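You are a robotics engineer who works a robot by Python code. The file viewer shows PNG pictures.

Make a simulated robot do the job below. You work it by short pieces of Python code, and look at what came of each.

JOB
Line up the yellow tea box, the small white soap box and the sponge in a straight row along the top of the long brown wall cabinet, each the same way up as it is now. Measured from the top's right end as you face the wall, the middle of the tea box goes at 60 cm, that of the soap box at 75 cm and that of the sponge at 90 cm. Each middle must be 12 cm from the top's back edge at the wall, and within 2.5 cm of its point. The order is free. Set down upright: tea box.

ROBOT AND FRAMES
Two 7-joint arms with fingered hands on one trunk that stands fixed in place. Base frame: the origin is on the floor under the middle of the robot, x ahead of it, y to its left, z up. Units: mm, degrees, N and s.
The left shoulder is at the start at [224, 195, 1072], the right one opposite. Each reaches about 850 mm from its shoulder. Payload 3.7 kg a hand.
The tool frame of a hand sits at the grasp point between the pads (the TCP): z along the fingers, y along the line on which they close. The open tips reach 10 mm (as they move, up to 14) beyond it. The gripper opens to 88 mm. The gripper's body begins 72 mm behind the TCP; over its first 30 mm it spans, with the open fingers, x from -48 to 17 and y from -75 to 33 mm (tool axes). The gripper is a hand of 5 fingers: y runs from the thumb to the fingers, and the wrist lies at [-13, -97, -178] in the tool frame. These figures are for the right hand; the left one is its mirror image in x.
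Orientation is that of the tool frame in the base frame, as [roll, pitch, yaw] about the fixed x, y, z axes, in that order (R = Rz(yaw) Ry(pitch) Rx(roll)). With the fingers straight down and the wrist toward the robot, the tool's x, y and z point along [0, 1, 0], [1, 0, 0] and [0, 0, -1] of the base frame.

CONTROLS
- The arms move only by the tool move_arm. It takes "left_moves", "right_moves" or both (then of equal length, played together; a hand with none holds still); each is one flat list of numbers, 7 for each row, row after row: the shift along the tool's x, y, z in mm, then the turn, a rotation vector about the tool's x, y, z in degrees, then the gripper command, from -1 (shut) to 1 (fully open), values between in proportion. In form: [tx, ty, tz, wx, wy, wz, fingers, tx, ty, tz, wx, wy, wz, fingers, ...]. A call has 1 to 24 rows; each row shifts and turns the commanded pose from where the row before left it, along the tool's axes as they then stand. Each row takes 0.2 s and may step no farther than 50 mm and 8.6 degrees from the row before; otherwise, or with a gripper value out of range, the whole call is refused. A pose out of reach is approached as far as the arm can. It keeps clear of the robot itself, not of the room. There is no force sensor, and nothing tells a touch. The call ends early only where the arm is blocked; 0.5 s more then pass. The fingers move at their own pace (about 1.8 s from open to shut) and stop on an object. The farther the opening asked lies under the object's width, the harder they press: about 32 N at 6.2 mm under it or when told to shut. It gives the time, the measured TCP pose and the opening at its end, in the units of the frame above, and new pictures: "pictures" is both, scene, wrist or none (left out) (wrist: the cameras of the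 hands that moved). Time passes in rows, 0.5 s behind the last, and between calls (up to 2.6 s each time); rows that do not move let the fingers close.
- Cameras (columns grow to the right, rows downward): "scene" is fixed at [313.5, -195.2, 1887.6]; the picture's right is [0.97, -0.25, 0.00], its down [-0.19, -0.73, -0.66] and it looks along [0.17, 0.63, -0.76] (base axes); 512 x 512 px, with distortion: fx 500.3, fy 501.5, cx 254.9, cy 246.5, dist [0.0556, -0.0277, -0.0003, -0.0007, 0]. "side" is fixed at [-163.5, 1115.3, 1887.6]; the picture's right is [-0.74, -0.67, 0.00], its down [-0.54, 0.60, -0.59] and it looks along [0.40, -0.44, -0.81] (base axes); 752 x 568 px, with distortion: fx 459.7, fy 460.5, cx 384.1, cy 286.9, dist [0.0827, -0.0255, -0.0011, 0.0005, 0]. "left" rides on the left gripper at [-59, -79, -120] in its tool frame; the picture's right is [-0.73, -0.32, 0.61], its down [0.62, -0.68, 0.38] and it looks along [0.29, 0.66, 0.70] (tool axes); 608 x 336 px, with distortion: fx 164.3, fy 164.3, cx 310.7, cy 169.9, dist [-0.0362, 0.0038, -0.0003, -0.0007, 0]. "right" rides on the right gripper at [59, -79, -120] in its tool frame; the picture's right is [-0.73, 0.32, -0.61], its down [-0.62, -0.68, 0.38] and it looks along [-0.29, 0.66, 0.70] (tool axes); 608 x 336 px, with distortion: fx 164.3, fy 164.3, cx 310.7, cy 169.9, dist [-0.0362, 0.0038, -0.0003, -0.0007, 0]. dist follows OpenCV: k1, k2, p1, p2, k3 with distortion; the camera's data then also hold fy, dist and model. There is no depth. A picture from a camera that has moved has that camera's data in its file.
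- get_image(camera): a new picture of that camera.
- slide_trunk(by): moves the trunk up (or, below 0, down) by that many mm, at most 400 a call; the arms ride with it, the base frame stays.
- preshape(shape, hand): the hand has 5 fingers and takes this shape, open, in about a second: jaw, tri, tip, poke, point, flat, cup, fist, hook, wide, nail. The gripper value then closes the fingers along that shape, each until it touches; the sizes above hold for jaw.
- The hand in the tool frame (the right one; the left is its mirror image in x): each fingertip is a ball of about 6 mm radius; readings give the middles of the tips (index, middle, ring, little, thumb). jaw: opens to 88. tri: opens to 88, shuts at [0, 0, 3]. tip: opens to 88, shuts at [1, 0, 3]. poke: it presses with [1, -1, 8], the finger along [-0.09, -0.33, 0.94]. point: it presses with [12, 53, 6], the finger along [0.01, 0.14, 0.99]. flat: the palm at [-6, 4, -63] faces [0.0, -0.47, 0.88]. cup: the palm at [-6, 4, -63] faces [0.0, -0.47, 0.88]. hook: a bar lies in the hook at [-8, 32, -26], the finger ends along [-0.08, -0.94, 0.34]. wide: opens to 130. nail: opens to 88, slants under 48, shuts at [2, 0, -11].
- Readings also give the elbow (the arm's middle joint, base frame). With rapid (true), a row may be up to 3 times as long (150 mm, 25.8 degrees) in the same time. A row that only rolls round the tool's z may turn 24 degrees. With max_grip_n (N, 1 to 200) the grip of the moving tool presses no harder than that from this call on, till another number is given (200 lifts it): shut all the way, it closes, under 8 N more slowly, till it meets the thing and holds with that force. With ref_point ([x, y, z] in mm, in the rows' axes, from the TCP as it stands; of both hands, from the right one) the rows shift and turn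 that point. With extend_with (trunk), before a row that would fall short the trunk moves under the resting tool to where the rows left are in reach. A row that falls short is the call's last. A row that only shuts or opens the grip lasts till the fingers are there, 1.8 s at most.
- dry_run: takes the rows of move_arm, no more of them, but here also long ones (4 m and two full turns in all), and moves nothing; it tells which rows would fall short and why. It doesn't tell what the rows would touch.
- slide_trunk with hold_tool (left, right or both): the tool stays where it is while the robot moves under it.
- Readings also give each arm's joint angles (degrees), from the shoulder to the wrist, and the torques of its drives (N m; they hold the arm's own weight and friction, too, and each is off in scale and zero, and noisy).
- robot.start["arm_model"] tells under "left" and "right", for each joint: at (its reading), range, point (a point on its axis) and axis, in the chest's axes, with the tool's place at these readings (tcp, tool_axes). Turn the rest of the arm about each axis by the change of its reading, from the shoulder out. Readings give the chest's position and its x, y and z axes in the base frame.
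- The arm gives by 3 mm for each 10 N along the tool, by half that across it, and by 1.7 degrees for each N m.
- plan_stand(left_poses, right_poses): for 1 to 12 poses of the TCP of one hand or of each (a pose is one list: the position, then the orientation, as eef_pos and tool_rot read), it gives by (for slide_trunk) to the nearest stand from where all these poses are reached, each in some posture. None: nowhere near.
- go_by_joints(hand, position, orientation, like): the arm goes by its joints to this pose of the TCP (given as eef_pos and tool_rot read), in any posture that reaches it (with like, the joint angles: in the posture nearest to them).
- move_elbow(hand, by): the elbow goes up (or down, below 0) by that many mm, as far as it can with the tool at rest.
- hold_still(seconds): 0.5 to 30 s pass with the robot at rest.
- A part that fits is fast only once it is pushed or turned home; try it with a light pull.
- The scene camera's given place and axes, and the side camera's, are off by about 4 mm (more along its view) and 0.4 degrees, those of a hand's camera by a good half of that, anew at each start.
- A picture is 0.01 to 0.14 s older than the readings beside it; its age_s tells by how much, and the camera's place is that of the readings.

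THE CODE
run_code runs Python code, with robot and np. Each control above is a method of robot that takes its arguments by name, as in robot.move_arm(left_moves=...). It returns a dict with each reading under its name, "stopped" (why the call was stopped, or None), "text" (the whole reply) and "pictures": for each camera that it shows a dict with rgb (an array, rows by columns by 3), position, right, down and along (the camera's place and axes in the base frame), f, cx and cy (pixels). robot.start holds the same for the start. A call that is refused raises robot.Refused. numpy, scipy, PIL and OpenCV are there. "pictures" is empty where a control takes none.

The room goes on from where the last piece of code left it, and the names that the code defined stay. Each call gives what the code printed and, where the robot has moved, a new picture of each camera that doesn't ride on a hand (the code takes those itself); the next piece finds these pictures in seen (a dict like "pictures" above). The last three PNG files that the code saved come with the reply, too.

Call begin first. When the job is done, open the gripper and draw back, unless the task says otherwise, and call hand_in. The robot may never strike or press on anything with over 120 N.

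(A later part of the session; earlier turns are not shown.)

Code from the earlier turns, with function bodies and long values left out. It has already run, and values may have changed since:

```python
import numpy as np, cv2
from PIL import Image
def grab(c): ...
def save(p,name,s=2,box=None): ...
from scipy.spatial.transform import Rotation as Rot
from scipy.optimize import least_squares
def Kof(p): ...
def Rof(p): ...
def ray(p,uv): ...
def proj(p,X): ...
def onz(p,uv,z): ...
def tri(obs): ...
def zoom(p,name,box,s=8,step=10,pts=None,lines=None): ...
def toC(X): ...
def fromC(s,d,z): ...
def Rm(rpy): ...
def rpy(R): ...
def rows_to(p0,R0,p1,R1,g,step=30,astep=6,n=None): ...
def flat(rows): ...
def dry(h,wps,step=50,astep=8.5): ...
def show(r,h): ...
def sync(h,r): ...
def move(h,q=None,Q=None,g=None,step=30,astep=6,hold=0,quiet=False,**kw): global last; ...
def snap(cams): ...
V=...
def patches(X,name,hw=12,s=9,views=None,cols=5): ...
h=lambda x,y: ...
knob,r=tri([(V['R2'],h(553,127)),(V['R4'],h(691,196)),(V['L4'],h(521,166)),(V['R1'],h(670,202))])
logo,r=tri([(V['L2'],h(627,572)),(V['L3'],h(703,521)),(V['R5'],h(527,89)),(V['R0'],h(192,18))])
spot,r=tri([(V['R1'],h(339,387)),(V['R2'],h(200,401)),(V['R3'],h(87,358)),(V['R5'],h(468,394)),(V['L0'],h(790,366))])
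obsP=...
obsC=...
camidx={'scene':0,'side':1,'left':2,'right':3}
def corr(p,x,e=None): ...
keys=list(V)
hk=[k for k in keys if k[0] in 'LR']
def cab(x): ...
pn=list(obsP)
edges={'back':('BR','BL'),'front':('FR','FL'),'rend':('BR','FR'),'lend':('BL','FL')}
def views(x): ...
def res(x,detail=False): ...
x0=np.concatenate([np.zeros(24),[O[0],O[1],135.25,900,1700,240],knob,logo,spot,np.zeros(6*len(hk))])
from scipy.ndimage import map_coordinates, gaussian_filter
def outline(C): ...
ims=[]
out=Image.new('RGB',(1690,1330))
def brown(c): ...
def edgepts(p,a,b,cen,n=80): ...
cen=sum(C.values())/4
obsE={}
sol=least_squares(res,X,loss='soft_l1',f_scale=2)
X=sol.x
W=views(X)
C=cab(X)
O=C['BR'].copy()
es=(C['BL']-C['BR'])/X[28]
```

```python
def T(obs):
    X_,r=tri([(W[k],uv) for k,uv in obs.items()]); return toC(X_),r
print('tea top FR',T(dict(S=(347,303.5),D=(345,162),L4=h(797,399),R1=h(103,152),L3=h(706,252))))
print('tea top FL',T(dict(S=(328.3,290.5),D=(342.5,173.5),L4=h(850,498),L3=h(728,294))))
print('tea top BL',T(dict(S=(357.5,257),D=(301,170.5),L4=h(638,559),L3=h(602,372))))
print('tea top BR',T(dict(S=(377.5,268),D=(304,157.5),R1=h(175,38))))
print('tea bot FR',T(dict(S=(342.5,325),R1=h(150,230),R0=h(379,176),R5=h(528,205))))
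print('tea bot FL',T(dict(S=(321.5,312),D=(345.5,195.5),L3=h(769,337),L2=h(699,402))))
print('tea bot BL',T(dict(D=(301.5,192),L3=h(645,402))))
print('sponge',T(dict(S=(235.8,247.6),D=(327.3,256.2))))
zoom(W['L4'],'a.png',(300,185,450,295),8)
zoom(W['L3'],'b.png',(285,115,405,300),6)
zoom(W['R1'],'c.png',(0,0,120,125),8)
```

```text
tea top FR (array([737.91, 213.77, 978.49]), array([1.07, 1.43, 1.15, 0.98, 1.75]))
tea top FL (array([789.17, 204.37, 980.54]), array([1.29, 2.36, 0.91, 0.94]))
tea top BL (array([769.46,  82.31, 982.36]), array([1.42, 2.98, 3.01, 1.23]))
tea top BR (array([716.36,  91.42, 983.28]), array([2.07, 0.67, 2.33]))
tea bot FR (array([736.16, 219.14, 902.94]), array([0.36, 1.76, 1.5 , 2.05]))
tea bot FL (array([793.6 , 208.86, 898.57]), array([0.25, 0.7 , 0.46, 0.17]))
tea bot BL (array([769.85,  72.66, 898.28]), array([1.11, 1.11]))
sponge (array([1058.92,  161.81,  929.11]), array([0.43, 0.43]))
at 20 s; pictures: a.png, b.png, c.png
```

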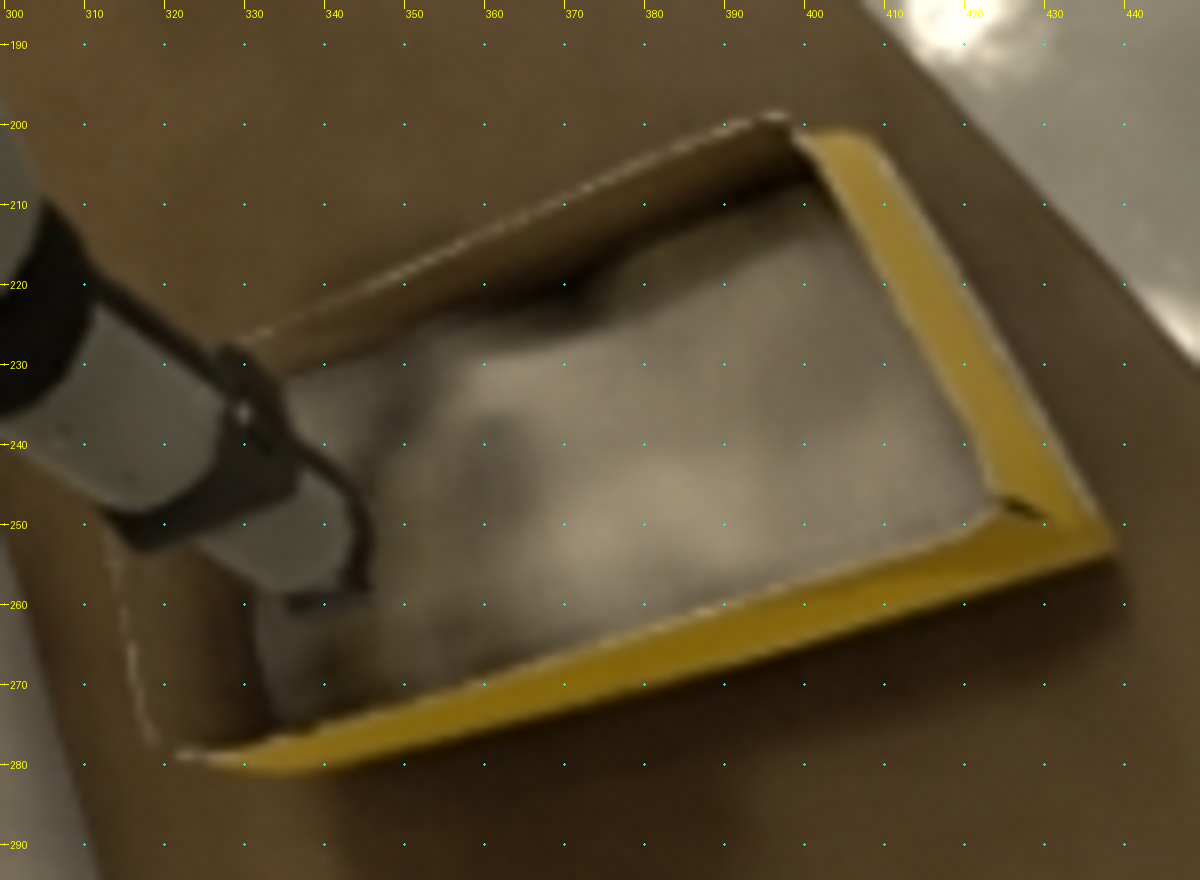

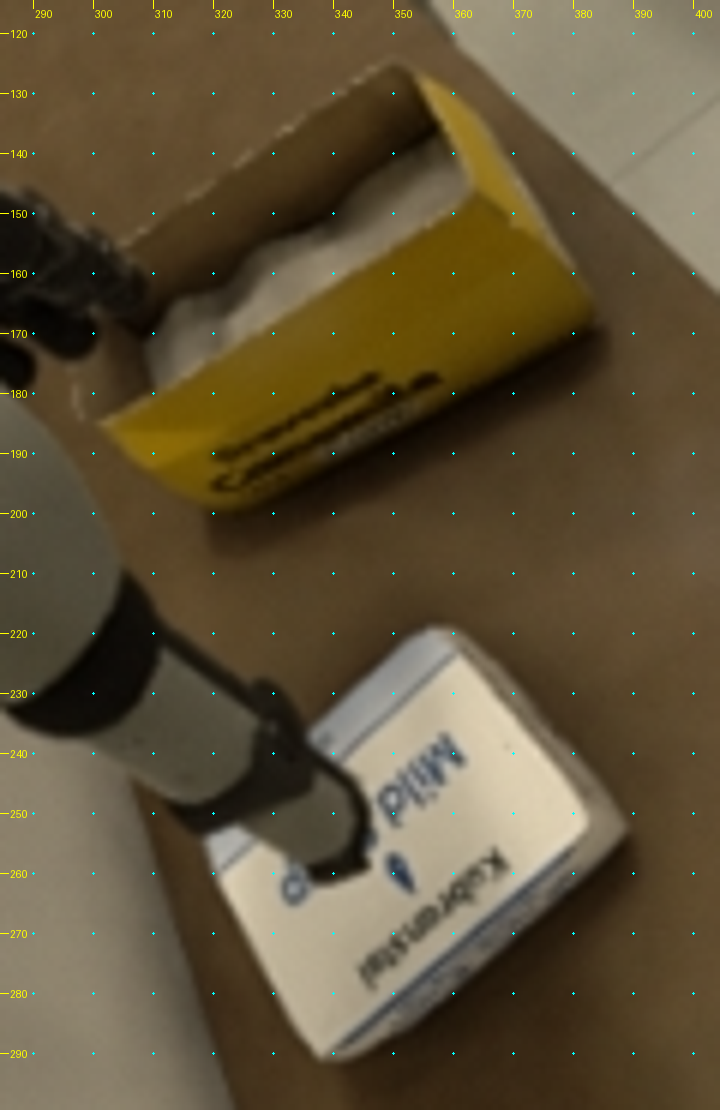

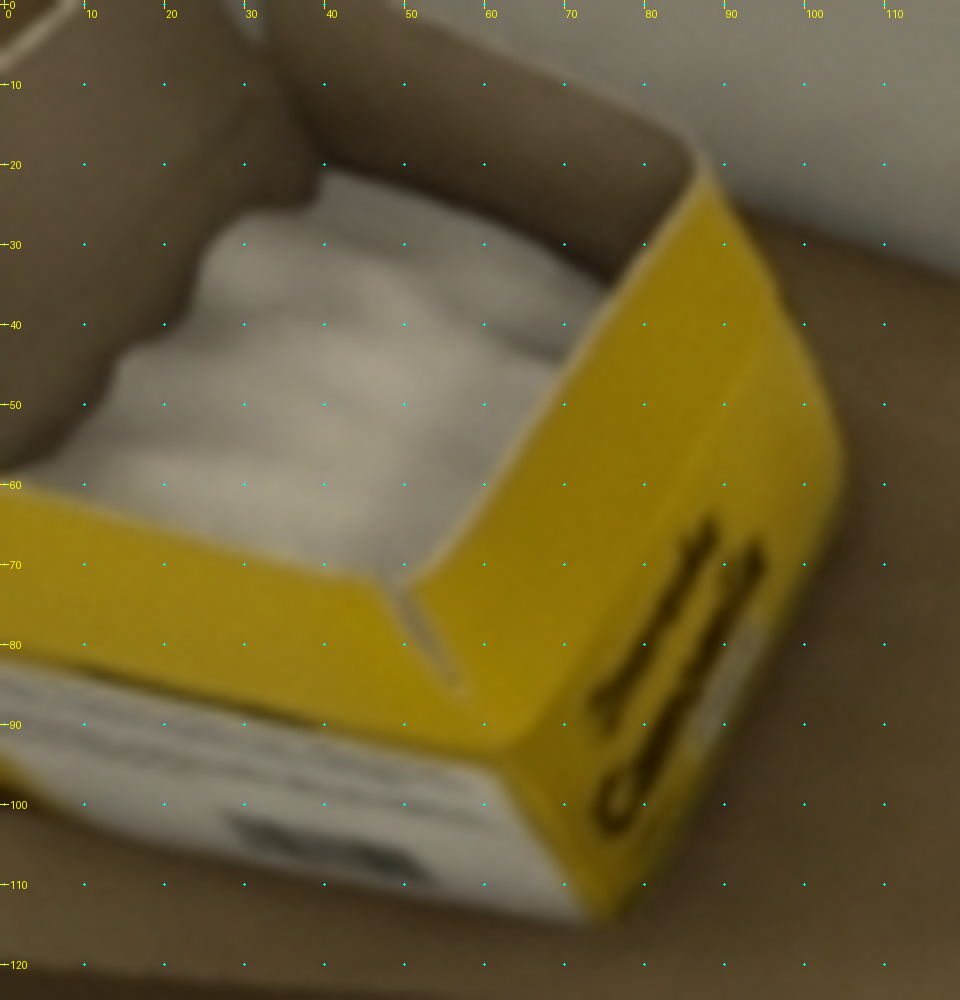

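```python
def boxl(s,d,ang,Lx,Wx,z0,z1):
    a=np.radians(ang); u=np.array([np.sin(a),np.cos(a)]); v=np.array([np.cos(a),-np.sin(a)])
    cs=[np.array([s,d])+i*Lx/2*u+j*Wx/2*v for i,j in[(1,1),(1,-1),(-1,-1),(-1,1)]]
    ls=[]
    for i in range(4):
        a_,b_=cs[i],cs[(i+1)%4]
        ls+=[(fromC(*a_,z0),fromC(*b_,z0)),(fromC(*a_,z1),fromC(*b_,z1)),(fromC(*a_,z0),fromC(*a_,z1))]
    return ls
print('soap',[toC(onz(W['L3'],uv,933)) for uv in [(358,218.5),(383,253),(338.5,291.5),(317.5,254)]])
print('soap',[toC(onz(W['S'],uv,933)) for uv in [(315,269.5),(292.5,264),(302.5,238),(324.5,243.5)]])
print('soap',[toC(onz(W['D'],uv,933)) for uv in [(317.5,201.5),(320,215.5),(288.5,220),(286.3,206)]])
print('sponge',[toC(onz(W['S'],uv,929)) for uv in [(237,265),(216,255.5),(235.5,230.5),(256,240)]])
print('sponge',[toC(onz(W['D'],uv,929)) for uv in [(345,246.3),(345,265),(309.3,266),(310,247.7)]])
def over(views,ls,name,s=5,pad=12):
    ims=[]
    for p in views:
        uv=proj(p,np.array(ls).reshape(-1,3)); H,Wd=p['rgb'].shape[:2]
        a=np.clip(uv.min(0)-pad,0,[Wd-10,H-10]).astype(int);b=np.clip(uv.max(0)+pad,10,[Wd,H]).astype(int)
        sc=min(520/(b-a).max(),10)
        ims.append(zoom(p,name,(a[0],a[1],b[0],b[1]),sc,20,lines=ls))
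    out=Image.new('RGB',(525*min(3,len(ims)),525*(-(-len(ims)//3))))
    for i,im in enumerate(ims): out.paste(im,((i%3)*525,(i//3)*525))
    out.save(name)
over([W[k] for k in['S','D','L3','L4','R1','R5']],boxl(753,146,10,140,60,900,955),'a.png')
```

```text
soap [array([854.53, 128.93, 933.  ]), array([910.75, 134.79, 933.  ]), array([925.72,  50.94, 933.  ]), array([866.69,  38.64, 933.  ])]
soap [array([853.14, 127.37, 933.  ]), array([908.45, 139.85, 933.  ]), array([926.19,  50.04, 933.  ]), array([869.27,  38.54, 933.  ])]
soap [array([851.77, 129.48, 933.  ]), array([909.2 , 138.29, 933.  ]), array([922.55,  49.47, 933.  ]), array([866.03,  39.49, 933.  ])]
sponge [array([1026.46,  209.15,  929.  ]), array([1087.99,  209.74,  929.  ]), array([1091.06,  112.04,  929.  ]), array([1027.84,  113.69,  929.  ])]
sponge [array([1025.88,  209.22,  929.  ]), array([1091.4 ,  208.98,  929.  ]), array([1089.74,  114.43,  929.  ]), array([1025.91,  113.73,  929.  ])]
at 20 s; pictures: a.png
```

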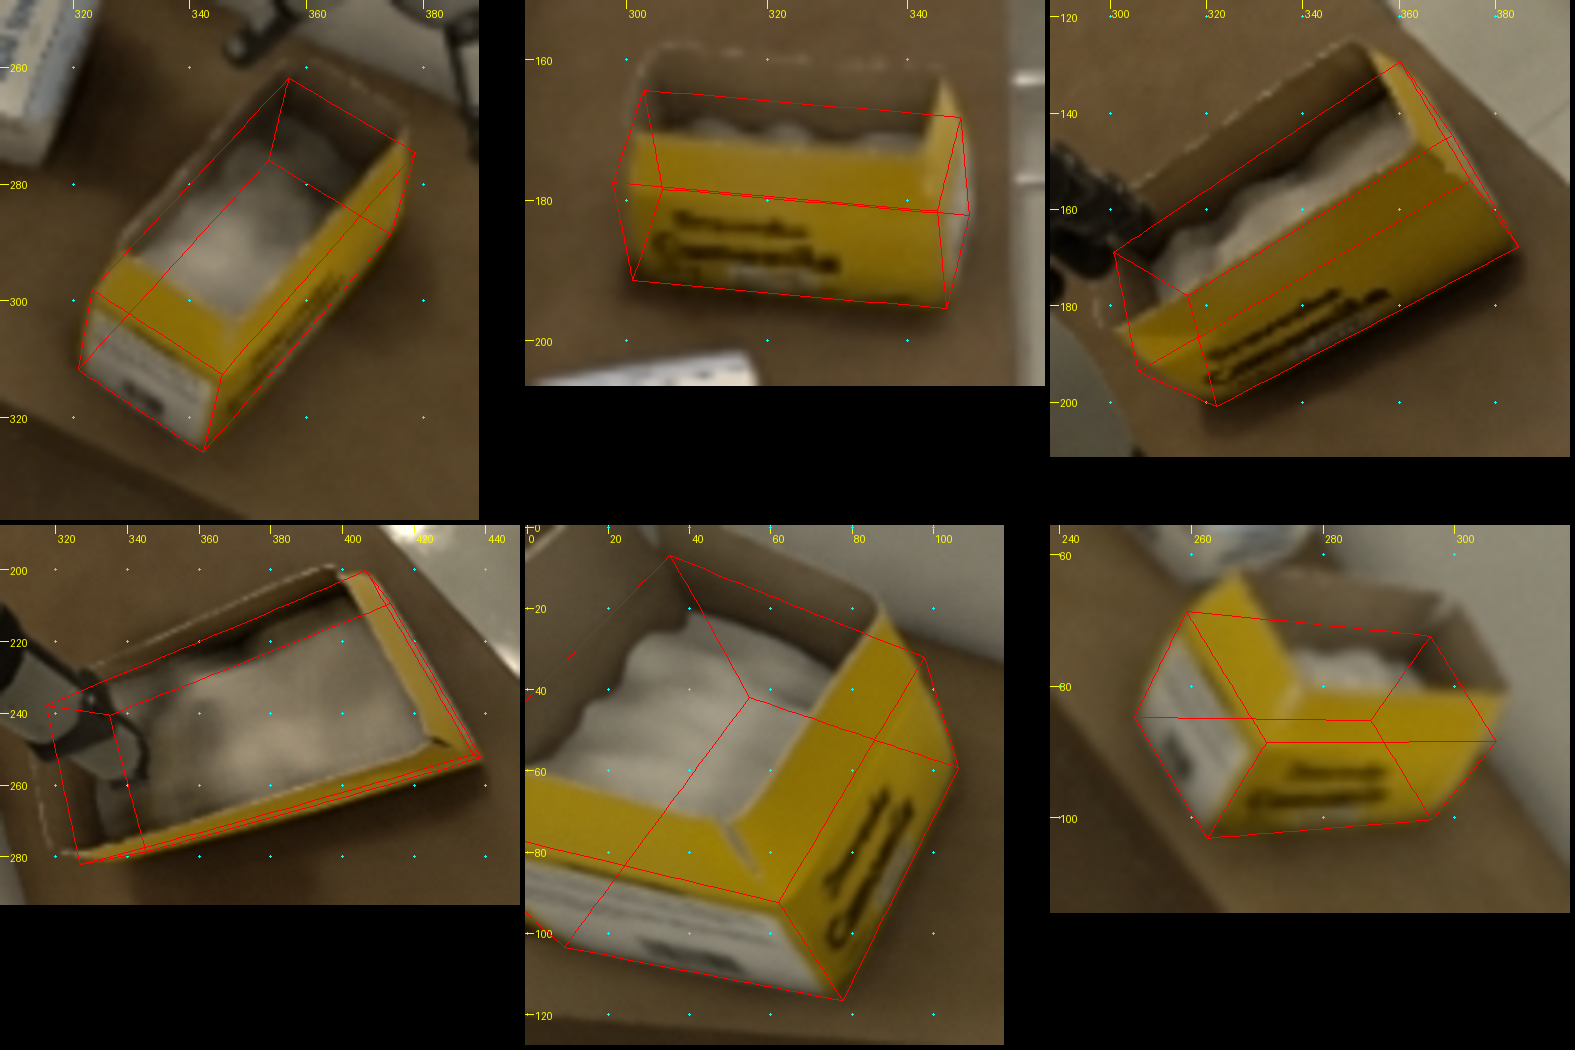

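```python
HEAD=X[26]
def RY(ang): return Rm([180,0,HEAD-90-ang])
def gp(s,d,ang,z,off=4):
    a=np.radians(ang); return fromC(s+off*np.sin(a),d+off*np.cos(a),z)
def look(cams=('left','right','scene','side')):
    return {k:corr(p,X) for k,p in snap(cams).items()}
def mosaic(Q,Xc,name,r=110,lines=None,size=640,pts=None):
    ims=[]
    for k,p in Q.items():
        dist=(Xc-p['position'])@p['along']
        if dist<20: continue
        uv=proj(p,Xc)[0]; hw=int(min(r*p['f']/dist,150)); u,v=int(uv[0]),int(uv[1])
        ims.append(zoom(p,name,(u-hw,v-hw,u+hw,v+hw),size/(2*hw),20,lines=lines,pts=pts))
    out=Image.new('RGB',((size+4)*2,(size+4)*(-(-len(ims)//2))))
    for i,im in enumerate(ims): out.paste(im,((i%2)*(size+4),(i//2)*(size+4)))
    out.save(name)
def tips(r,hd='left'):
    return np.array(r[hd+'_eef_pos'])+np.array(r[hd+'_fingertips'])@Rm(r[hd+'_tool_rot']).T
move('left',gp(753,146,10,1060),RY(10))
r=move('left',gp(753,146,10,1000),step=15)
print(toC(tips(r)))
Q=look(); mosaic(Q,fromC(753,146,980),'a.png',130,pts=tips(r))
```

```text
left pos [ 706.6  424.4 1058.5] C [ 754.65  149.67 1058.5 ] rot [179.8, 0.0, 34.9] open 87.5 
  elbowC [1028.19  332.3  1101.6 ] q [-46.0, 114.4, 110.4, 67.9, 111.5, -92.1, -46.6] tau [15.13, 2.24, 6.47, 0.7, 0.3, 0.17, 0.08] 
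  chest [208.5, 0.2, 1084.9] stopped None clock 21.1
  err [-0.48  0.86 -1.5 ] [-0.16 -0.11 -0.13]
left pos [707.1 424.6 999.5] C [754.43 149.18 999.5 ] rot [179.9, -0.1, 34.9] open 87.5 
  elbowC [1045.24  336.32 1088.9 ] q [-48.2, 110.1, 102.6, 73.2, 115.2, -83.0, -49.5] tau [13.36, 1.12, 7.07, 0.02, 0.5, 0.26, 0.02] 
  chest [209.7, -0.9, 1081.2] stopped None clock 22.3
  err [ 0.02  1.06 -0.5 ] [-0.02 -0.14 -0.13]
[[ 706.2   162.37  997.78]
 [ 703.53  149.13  997.1 ]
 [ 700.9   134.98 1000.33]
 [ 700.25  122.11 1015.45]
 [ 803.59  140.59  997.81]]
at 22 s; pictures: scene, side, a.png
```

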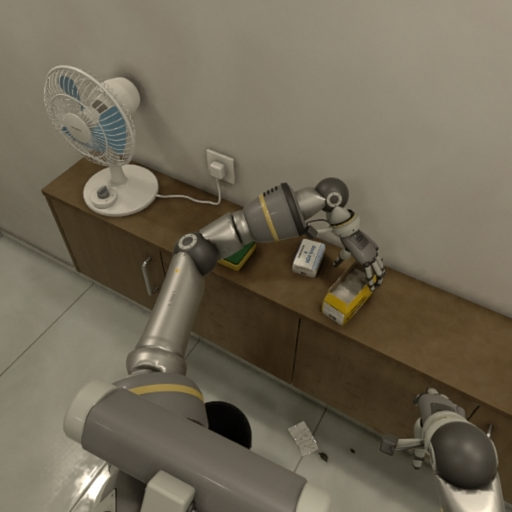

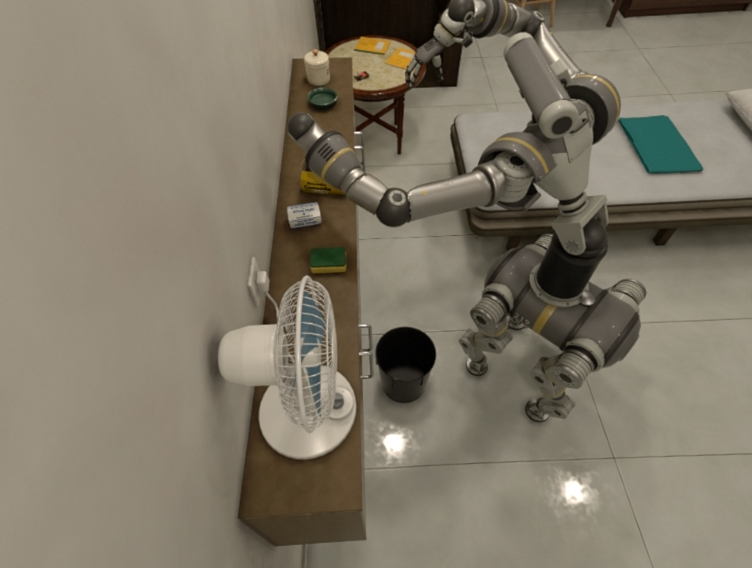

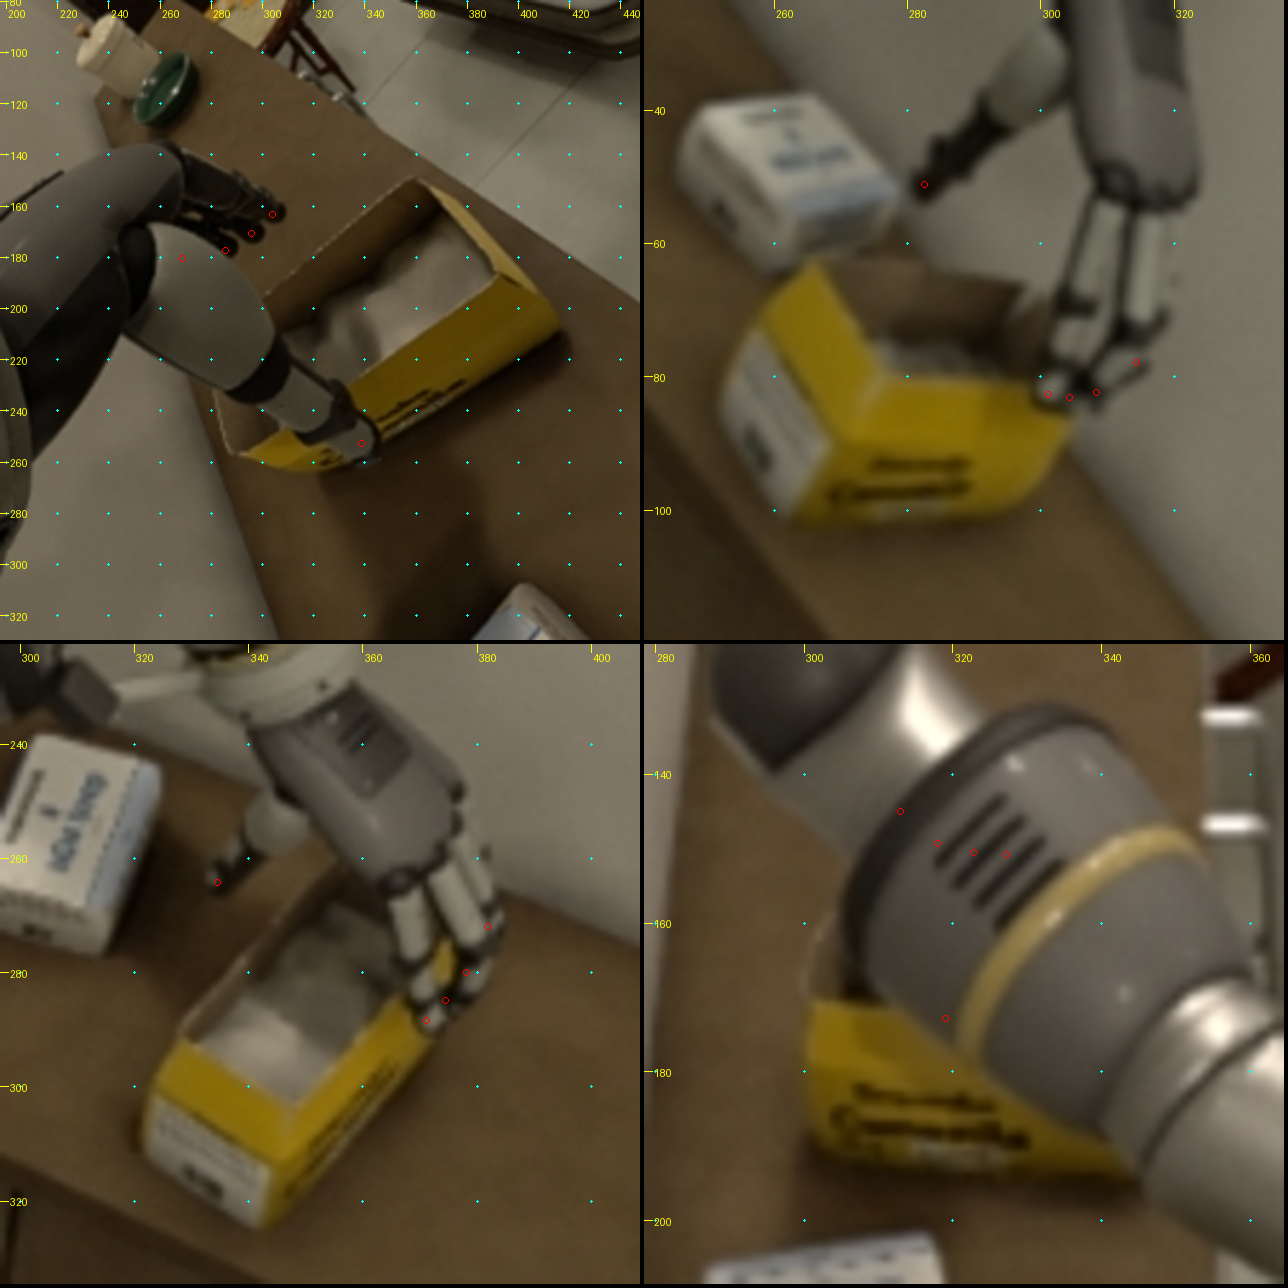

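```python
pp=np.array(r['left_eef_pos']);RR=Rm(r['left_tool_rot'])
for n,o in dict(band=dict(right=(291.5,41.5),scene=(340,257.5),left=(299,228)),bulge=dict(right=(298,35),scene=(345,253),left=(276,200)),knuckle=dict(right=(310,51),scene=(366,264),left=(262,146)),pip=dict(right=(305,69),scene=(367,279),left=(283,152))).items():
    X_,e=tri([(Q[k],uv) for k,uv in o.items()]); print(n,RR.T@(X_-pp),e,np.linalg.norm(X_-Q['left']['position']))
```

```text
band [ -4.15 -36.82 -37.89] [1.47 1.81 3.22] 109.84261060460427
bulge [ -9.03 -26.52 -62.48] [1.32 0.83 0.63] 95.1410195847461
knuckle [ -8.79  23.77 -65.19] [1.85 2.16 0.52] 129.4904979884433
pip [-10.33  39.43 -32.56] [1.57 3.69 4.97] 157.72194675178585
at 22 s; pictures: none, as the robot has not moved
```

```python
def RT(ang,t): return RY(ang)@Rot.from_euler('x',t,degrees=True).as_matrix()
move('left',gp(752.3,146,10,995),RT(10,-4),quiet=True)
r=move('left',gp(752.3,146,10,953),step=8)
print(toC(tips(r)))
Q=look(); mosaic(Q,fromC(753,146,960),'a.png',120,pts=tips(r))
```

```text
left pos [708.3 424.9 951.5] C [753.8  148.12 951.5 ] rot [176.0, 0.2, 34.9] open 87.5 
  elbowC [1064.26  344.72 1083.2 ] q [-47.7, 106.8, 92.3, 75.7, 122.8, -72.7, -55.4] tau [12.88, 0.71, 7.76, 0.2, 0.51, 0.22, 0.0] 
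  chest [210.6, 0.1, 1081.3] stopped None clock 24.5
  err [ 0.72  1.86 -1.5 ] [-0.11  0.16 -0.13]
[[705.56 161.3  953.19]
 [702.84 148.08 952.47]
 [700.43 133.87 955.62]
 [700.77 120.75 970.53]
 [802.73 139.59 946.42]]
at 25 s; pictures: scene, side, a.png
```

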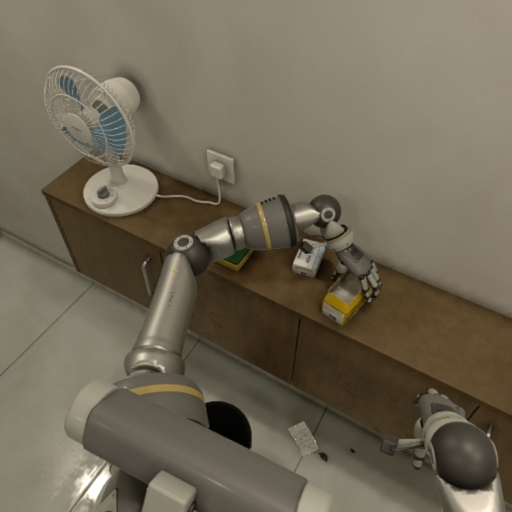

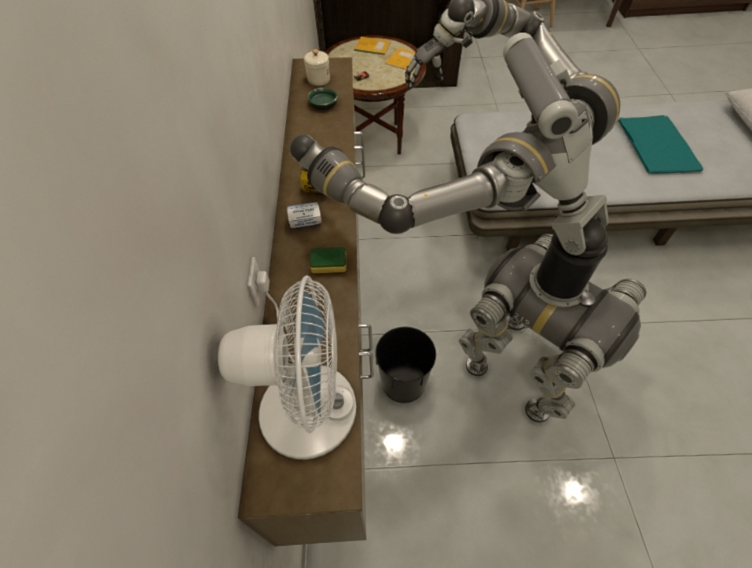

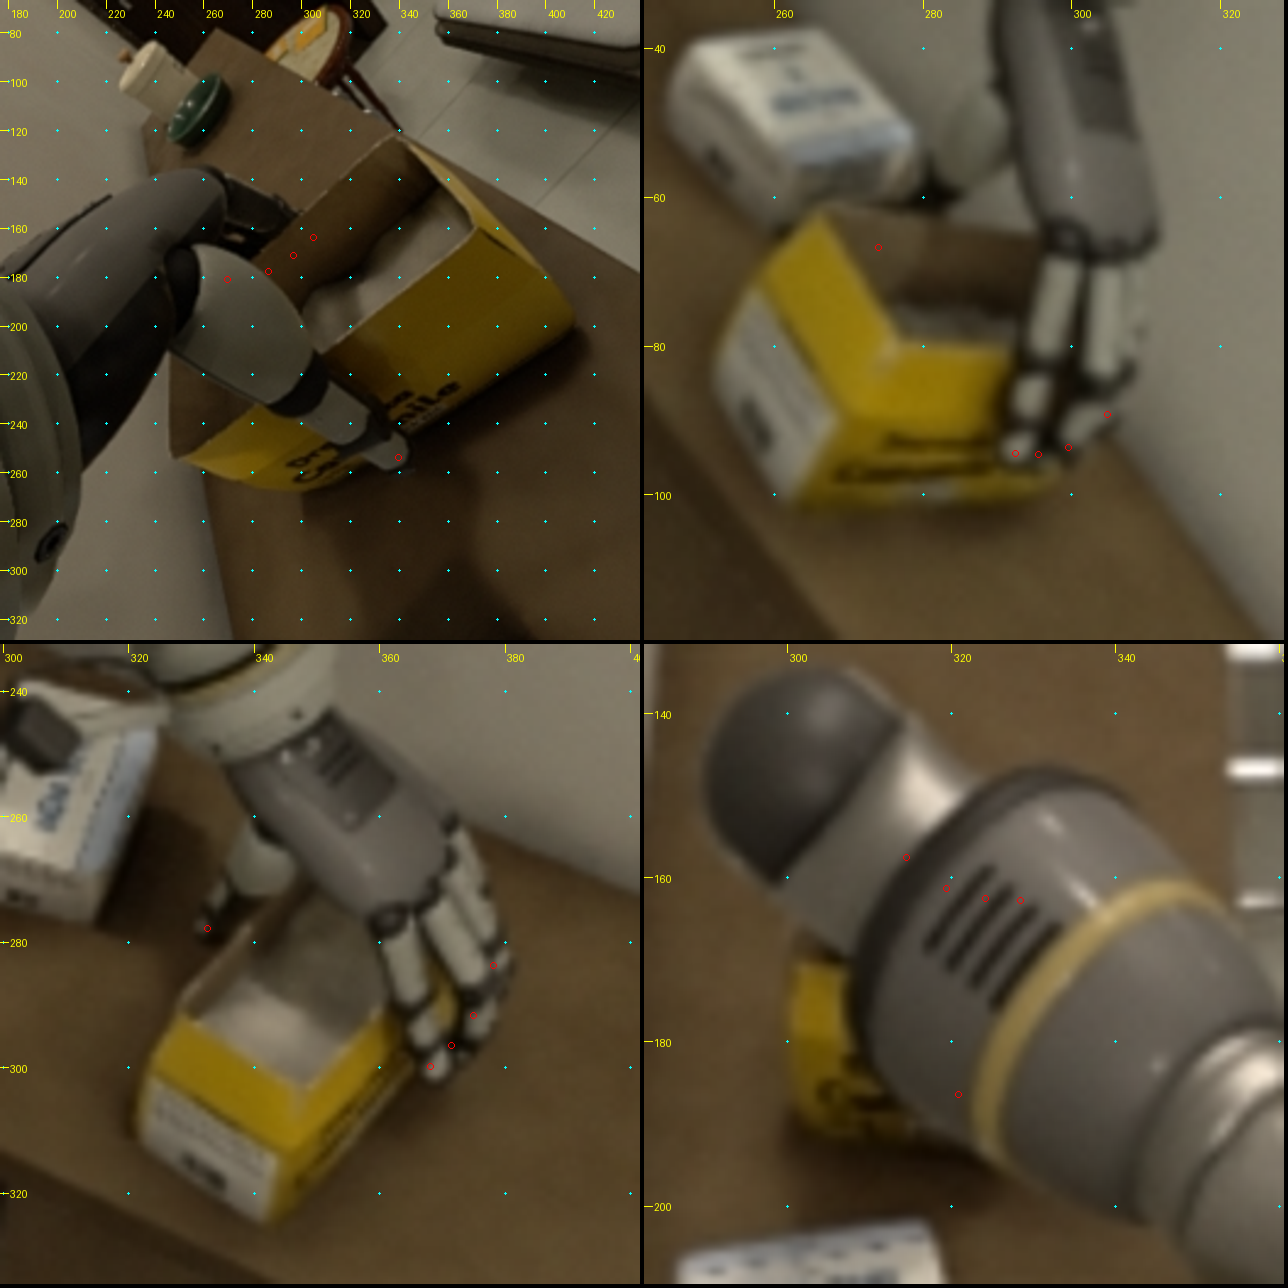

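```python
Qpre=Q
r=move('left',g=-1,hold=3,max_grip_n=7)
print(r['left_fingertips']);print(toC(tips(r)))
Q=look(); mosaic(Q,fromC(753,146,960),'a.png',120,lines=boxl(753,146,10,140,60,900,953))
```

```text
left pos [708.3 424.9 951.9] C [753.8  148.12 951.9 ] rot [176.0, 0.0, 34.8] open 59.6 
  elbowC [1064.26  344.72 1083.2 ] q [-47.7, 106.8, 92.3, 75.7, 122.7, -72.8, -55.5] tau [13.22, 1.29, 7.57, -0.04, 0.49, 0.05, 0.11] 
  chest [210.5, 0.1, 1081.3] stopped None clock 26.6
  err [ 0.72  1.86 -1.1 ] [-0.   -0.   -0.23]
[[-5.6, 35.9, 3.1], [10.2, 36.0, 2.6], [23.7, 35.2, -0.2], [35.7, 38.3, -11.1], [-0.6, -38.8, 1.5]]
[[719.34 160.03 951.31]
 [716.46 144.49 951.82]
 [715.04 131.03 954.55]
 [710.62 119.63 965.64]
 [791.89 141.85 947.7 ]]
at 27 s; pictures: scene, side, a.png
```

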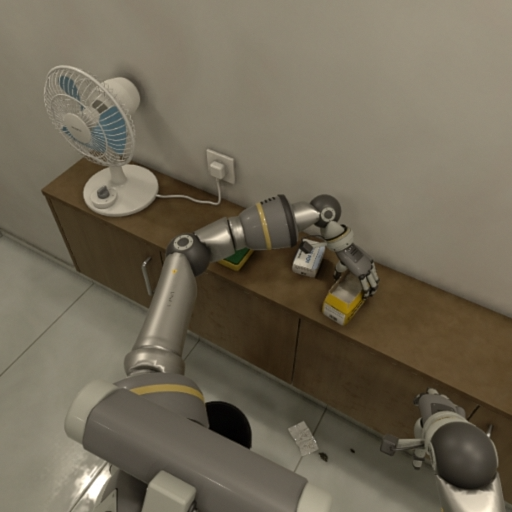

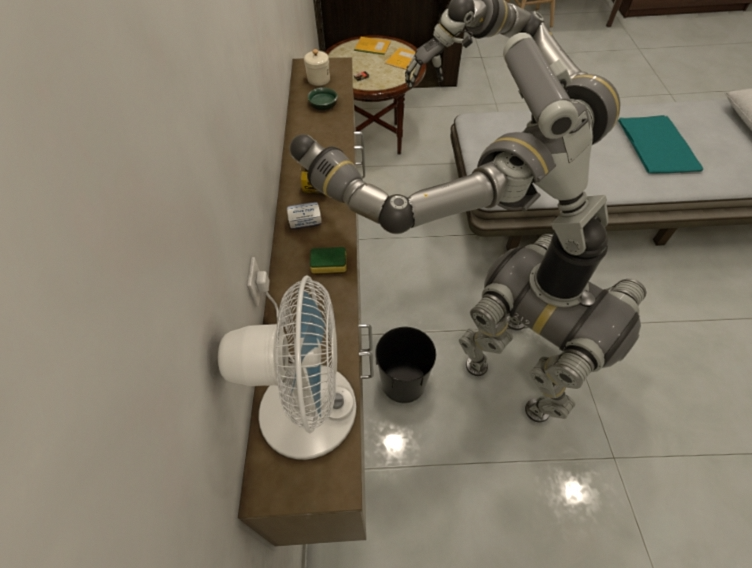

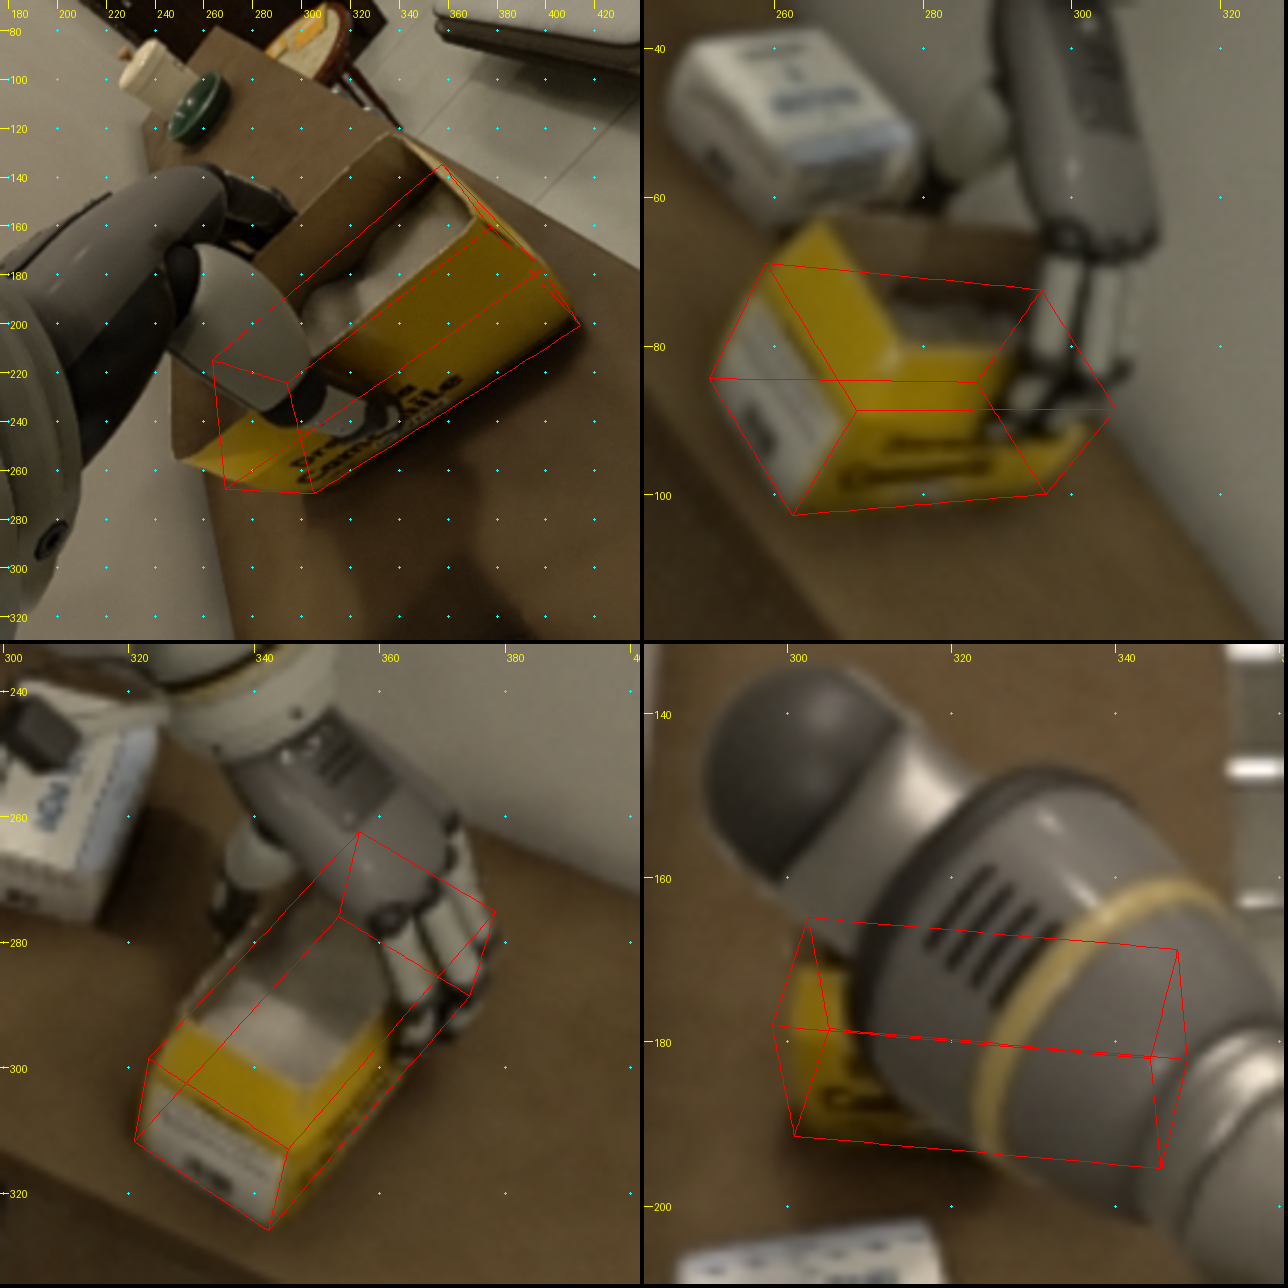

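```python
Qg=Q; rg=r
def carried(ls,r0,r1,hd='left'):
    p0,R0=np.array(r0[hd+'_eef_pos']),Rm(r0[hd+'_tool_rot']);p1,R1=np.array(r1[hd+'_eef_pos']),Rm(r1[hd+'_tool_rot'])
    return [tuple(p1+R1@R0.T@(a-p0) for a in l) for l in ls]
r=move('left',gp(752.3,146,10,978),step=6)
print(r['left_fingertips'])
Q=look(); mosaic(Q,fromC(753,146,975),'a.png',120,lines=carried(boxl(753,146,10,140,60,900,953),rg,r))
```

```text
left pos [707.9 425.5 977.3] C [754.5  147.97 977.3 ] rot [176.0, 0.1, 35.0] open 62.4 
  elbowC [1061.57  339.63 1088.  ] q [-44.5, 107.5, 92.6, 74.7, 122.3, -75.8, -53.7] tau [14.53, 2.53, 8.24, -0.24, 0.63, 0.22, 0.0] 
  chest [210.7, 0.2, 1081.2] stopped None clock 28.3
  err [ 0.32  2.46 -0.7 ] [-0.06  0.08 -0.03]
[[-5.6, 35.9, 3.1], [10.2, 36.0, 2.6], [23.0, 33.7, 0.0], [35.6, 40.2, -12.3], [-1.0, -38.2, 3.2]]
at 28 s; pictures: scene, side, a.png
```

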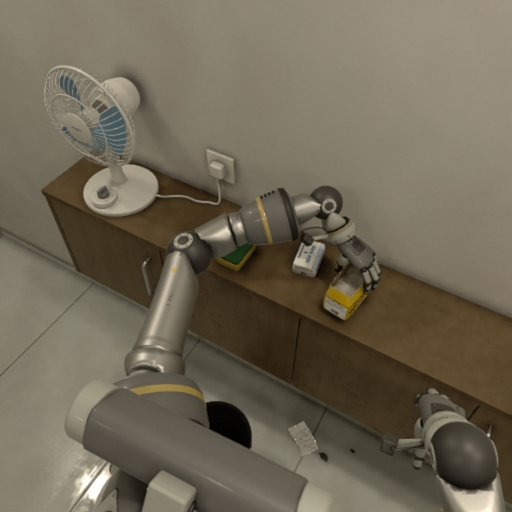

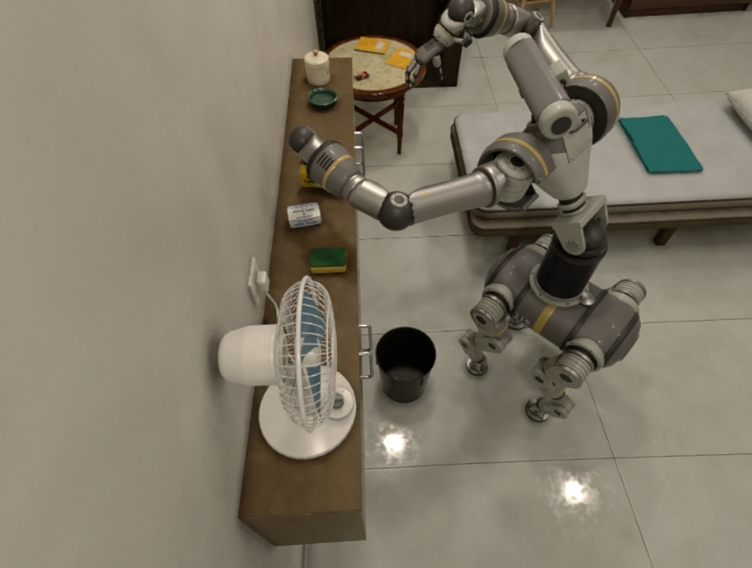

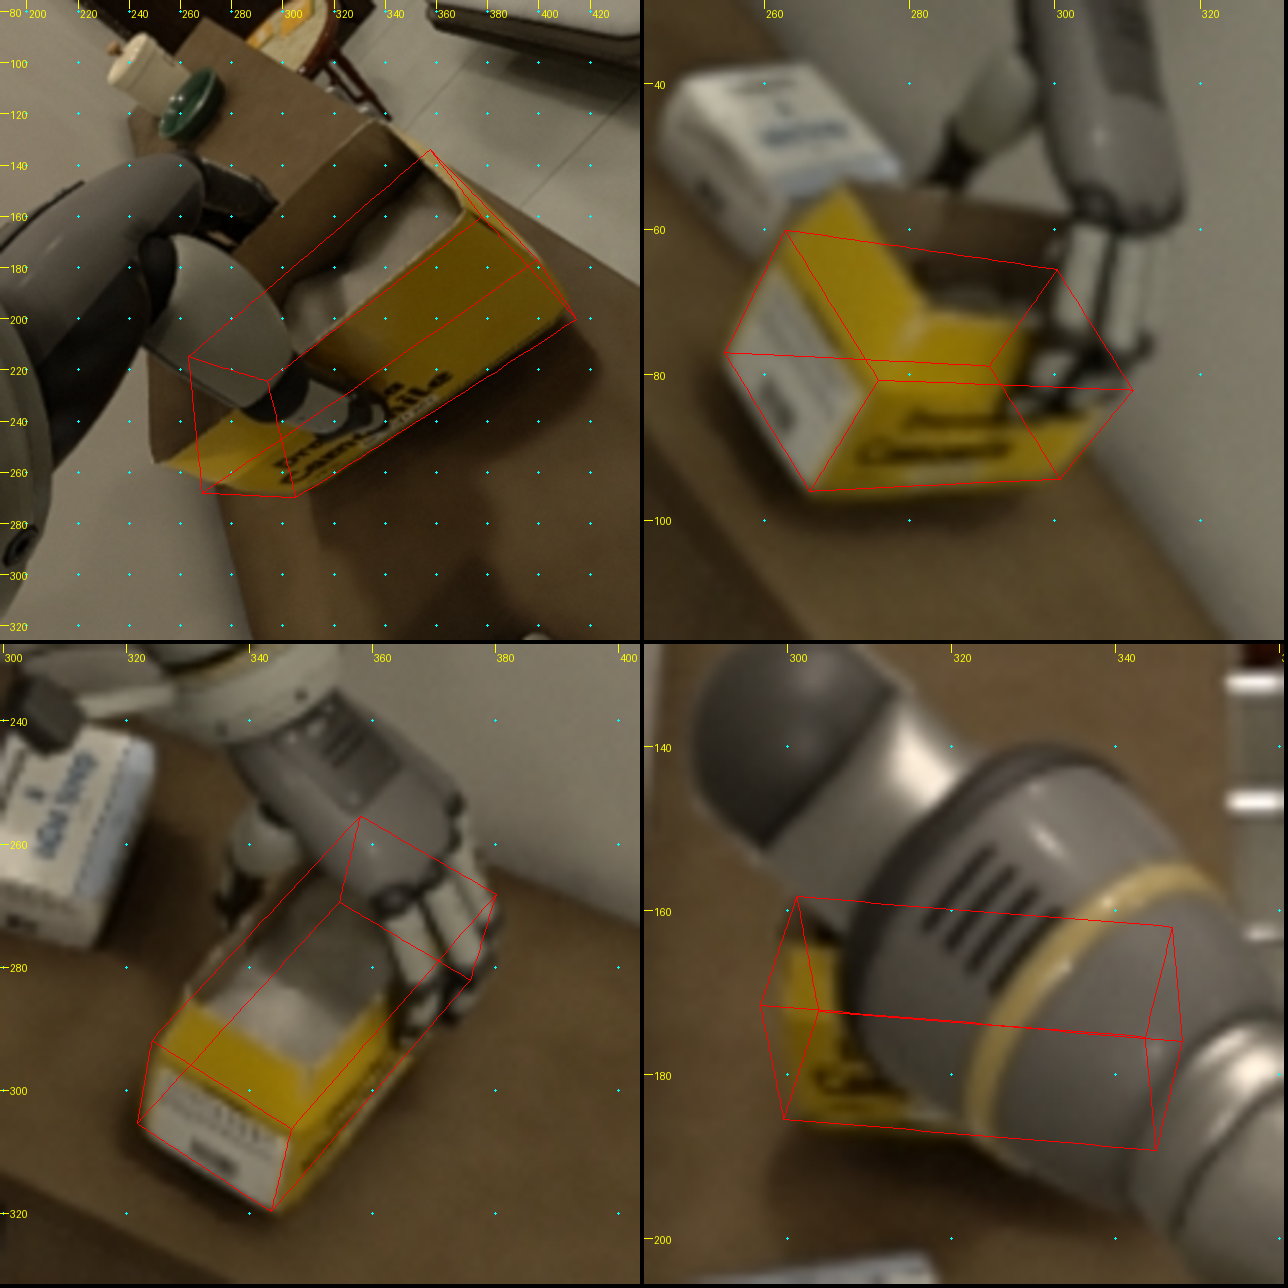

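```python
dry('left',[(gp(599.3,120,0,978),RT(0,-4)),(gp(599.3,120,0,953),RT(0,-4))])
r=move('left',gp(599.3,120,0,978),RT(0,-4),step=14)
print(r['left_fingertips'])
Q=look(); mosaic(Q,fromC(600,120,975),'a.png',120,lines=carried(boxl(753,146,10,140,60,900,953),rg,r))
```

```text
every row is in reach
left fingertips at the last pose, as now bent (base frame): [[857.0, 305.0, 952.0], [868.0, 315.0, 952.0], [876.0, 326.0, 955.0], [888.0, 332.0, 967.0], [808.0, 360.0, 947.0]]
left pos [834.4 335.3 975.9] C [601.26 122.4  975.9 ] rot [176.1, 0.2, 44.9] open 61.7 
  elbowC [ 934.28  323.3  1106.5 ] q [-43.9, 130.2, 88.1, 57.1, 118.4, -65.5, -41.7] tau [20.14, 1.13, 7.53, -0.23, 0.4, 0.46, 0.1] 
  chest [210.7, 0.2, 1081.2] stopped None clock 31.1
  err [-0.25  2.52 -2.1 ] [-0.07  0.21 -0.13]
[[-5.6, 35.9, 3.1], [10.2, 36.0, 2.6], [23.0, 33.7, 0.0], [35.8, 37.8, -10.3], [-1.0, -38.2, 3.2]]
at 31 s; pictures: scene, side, a.png
```

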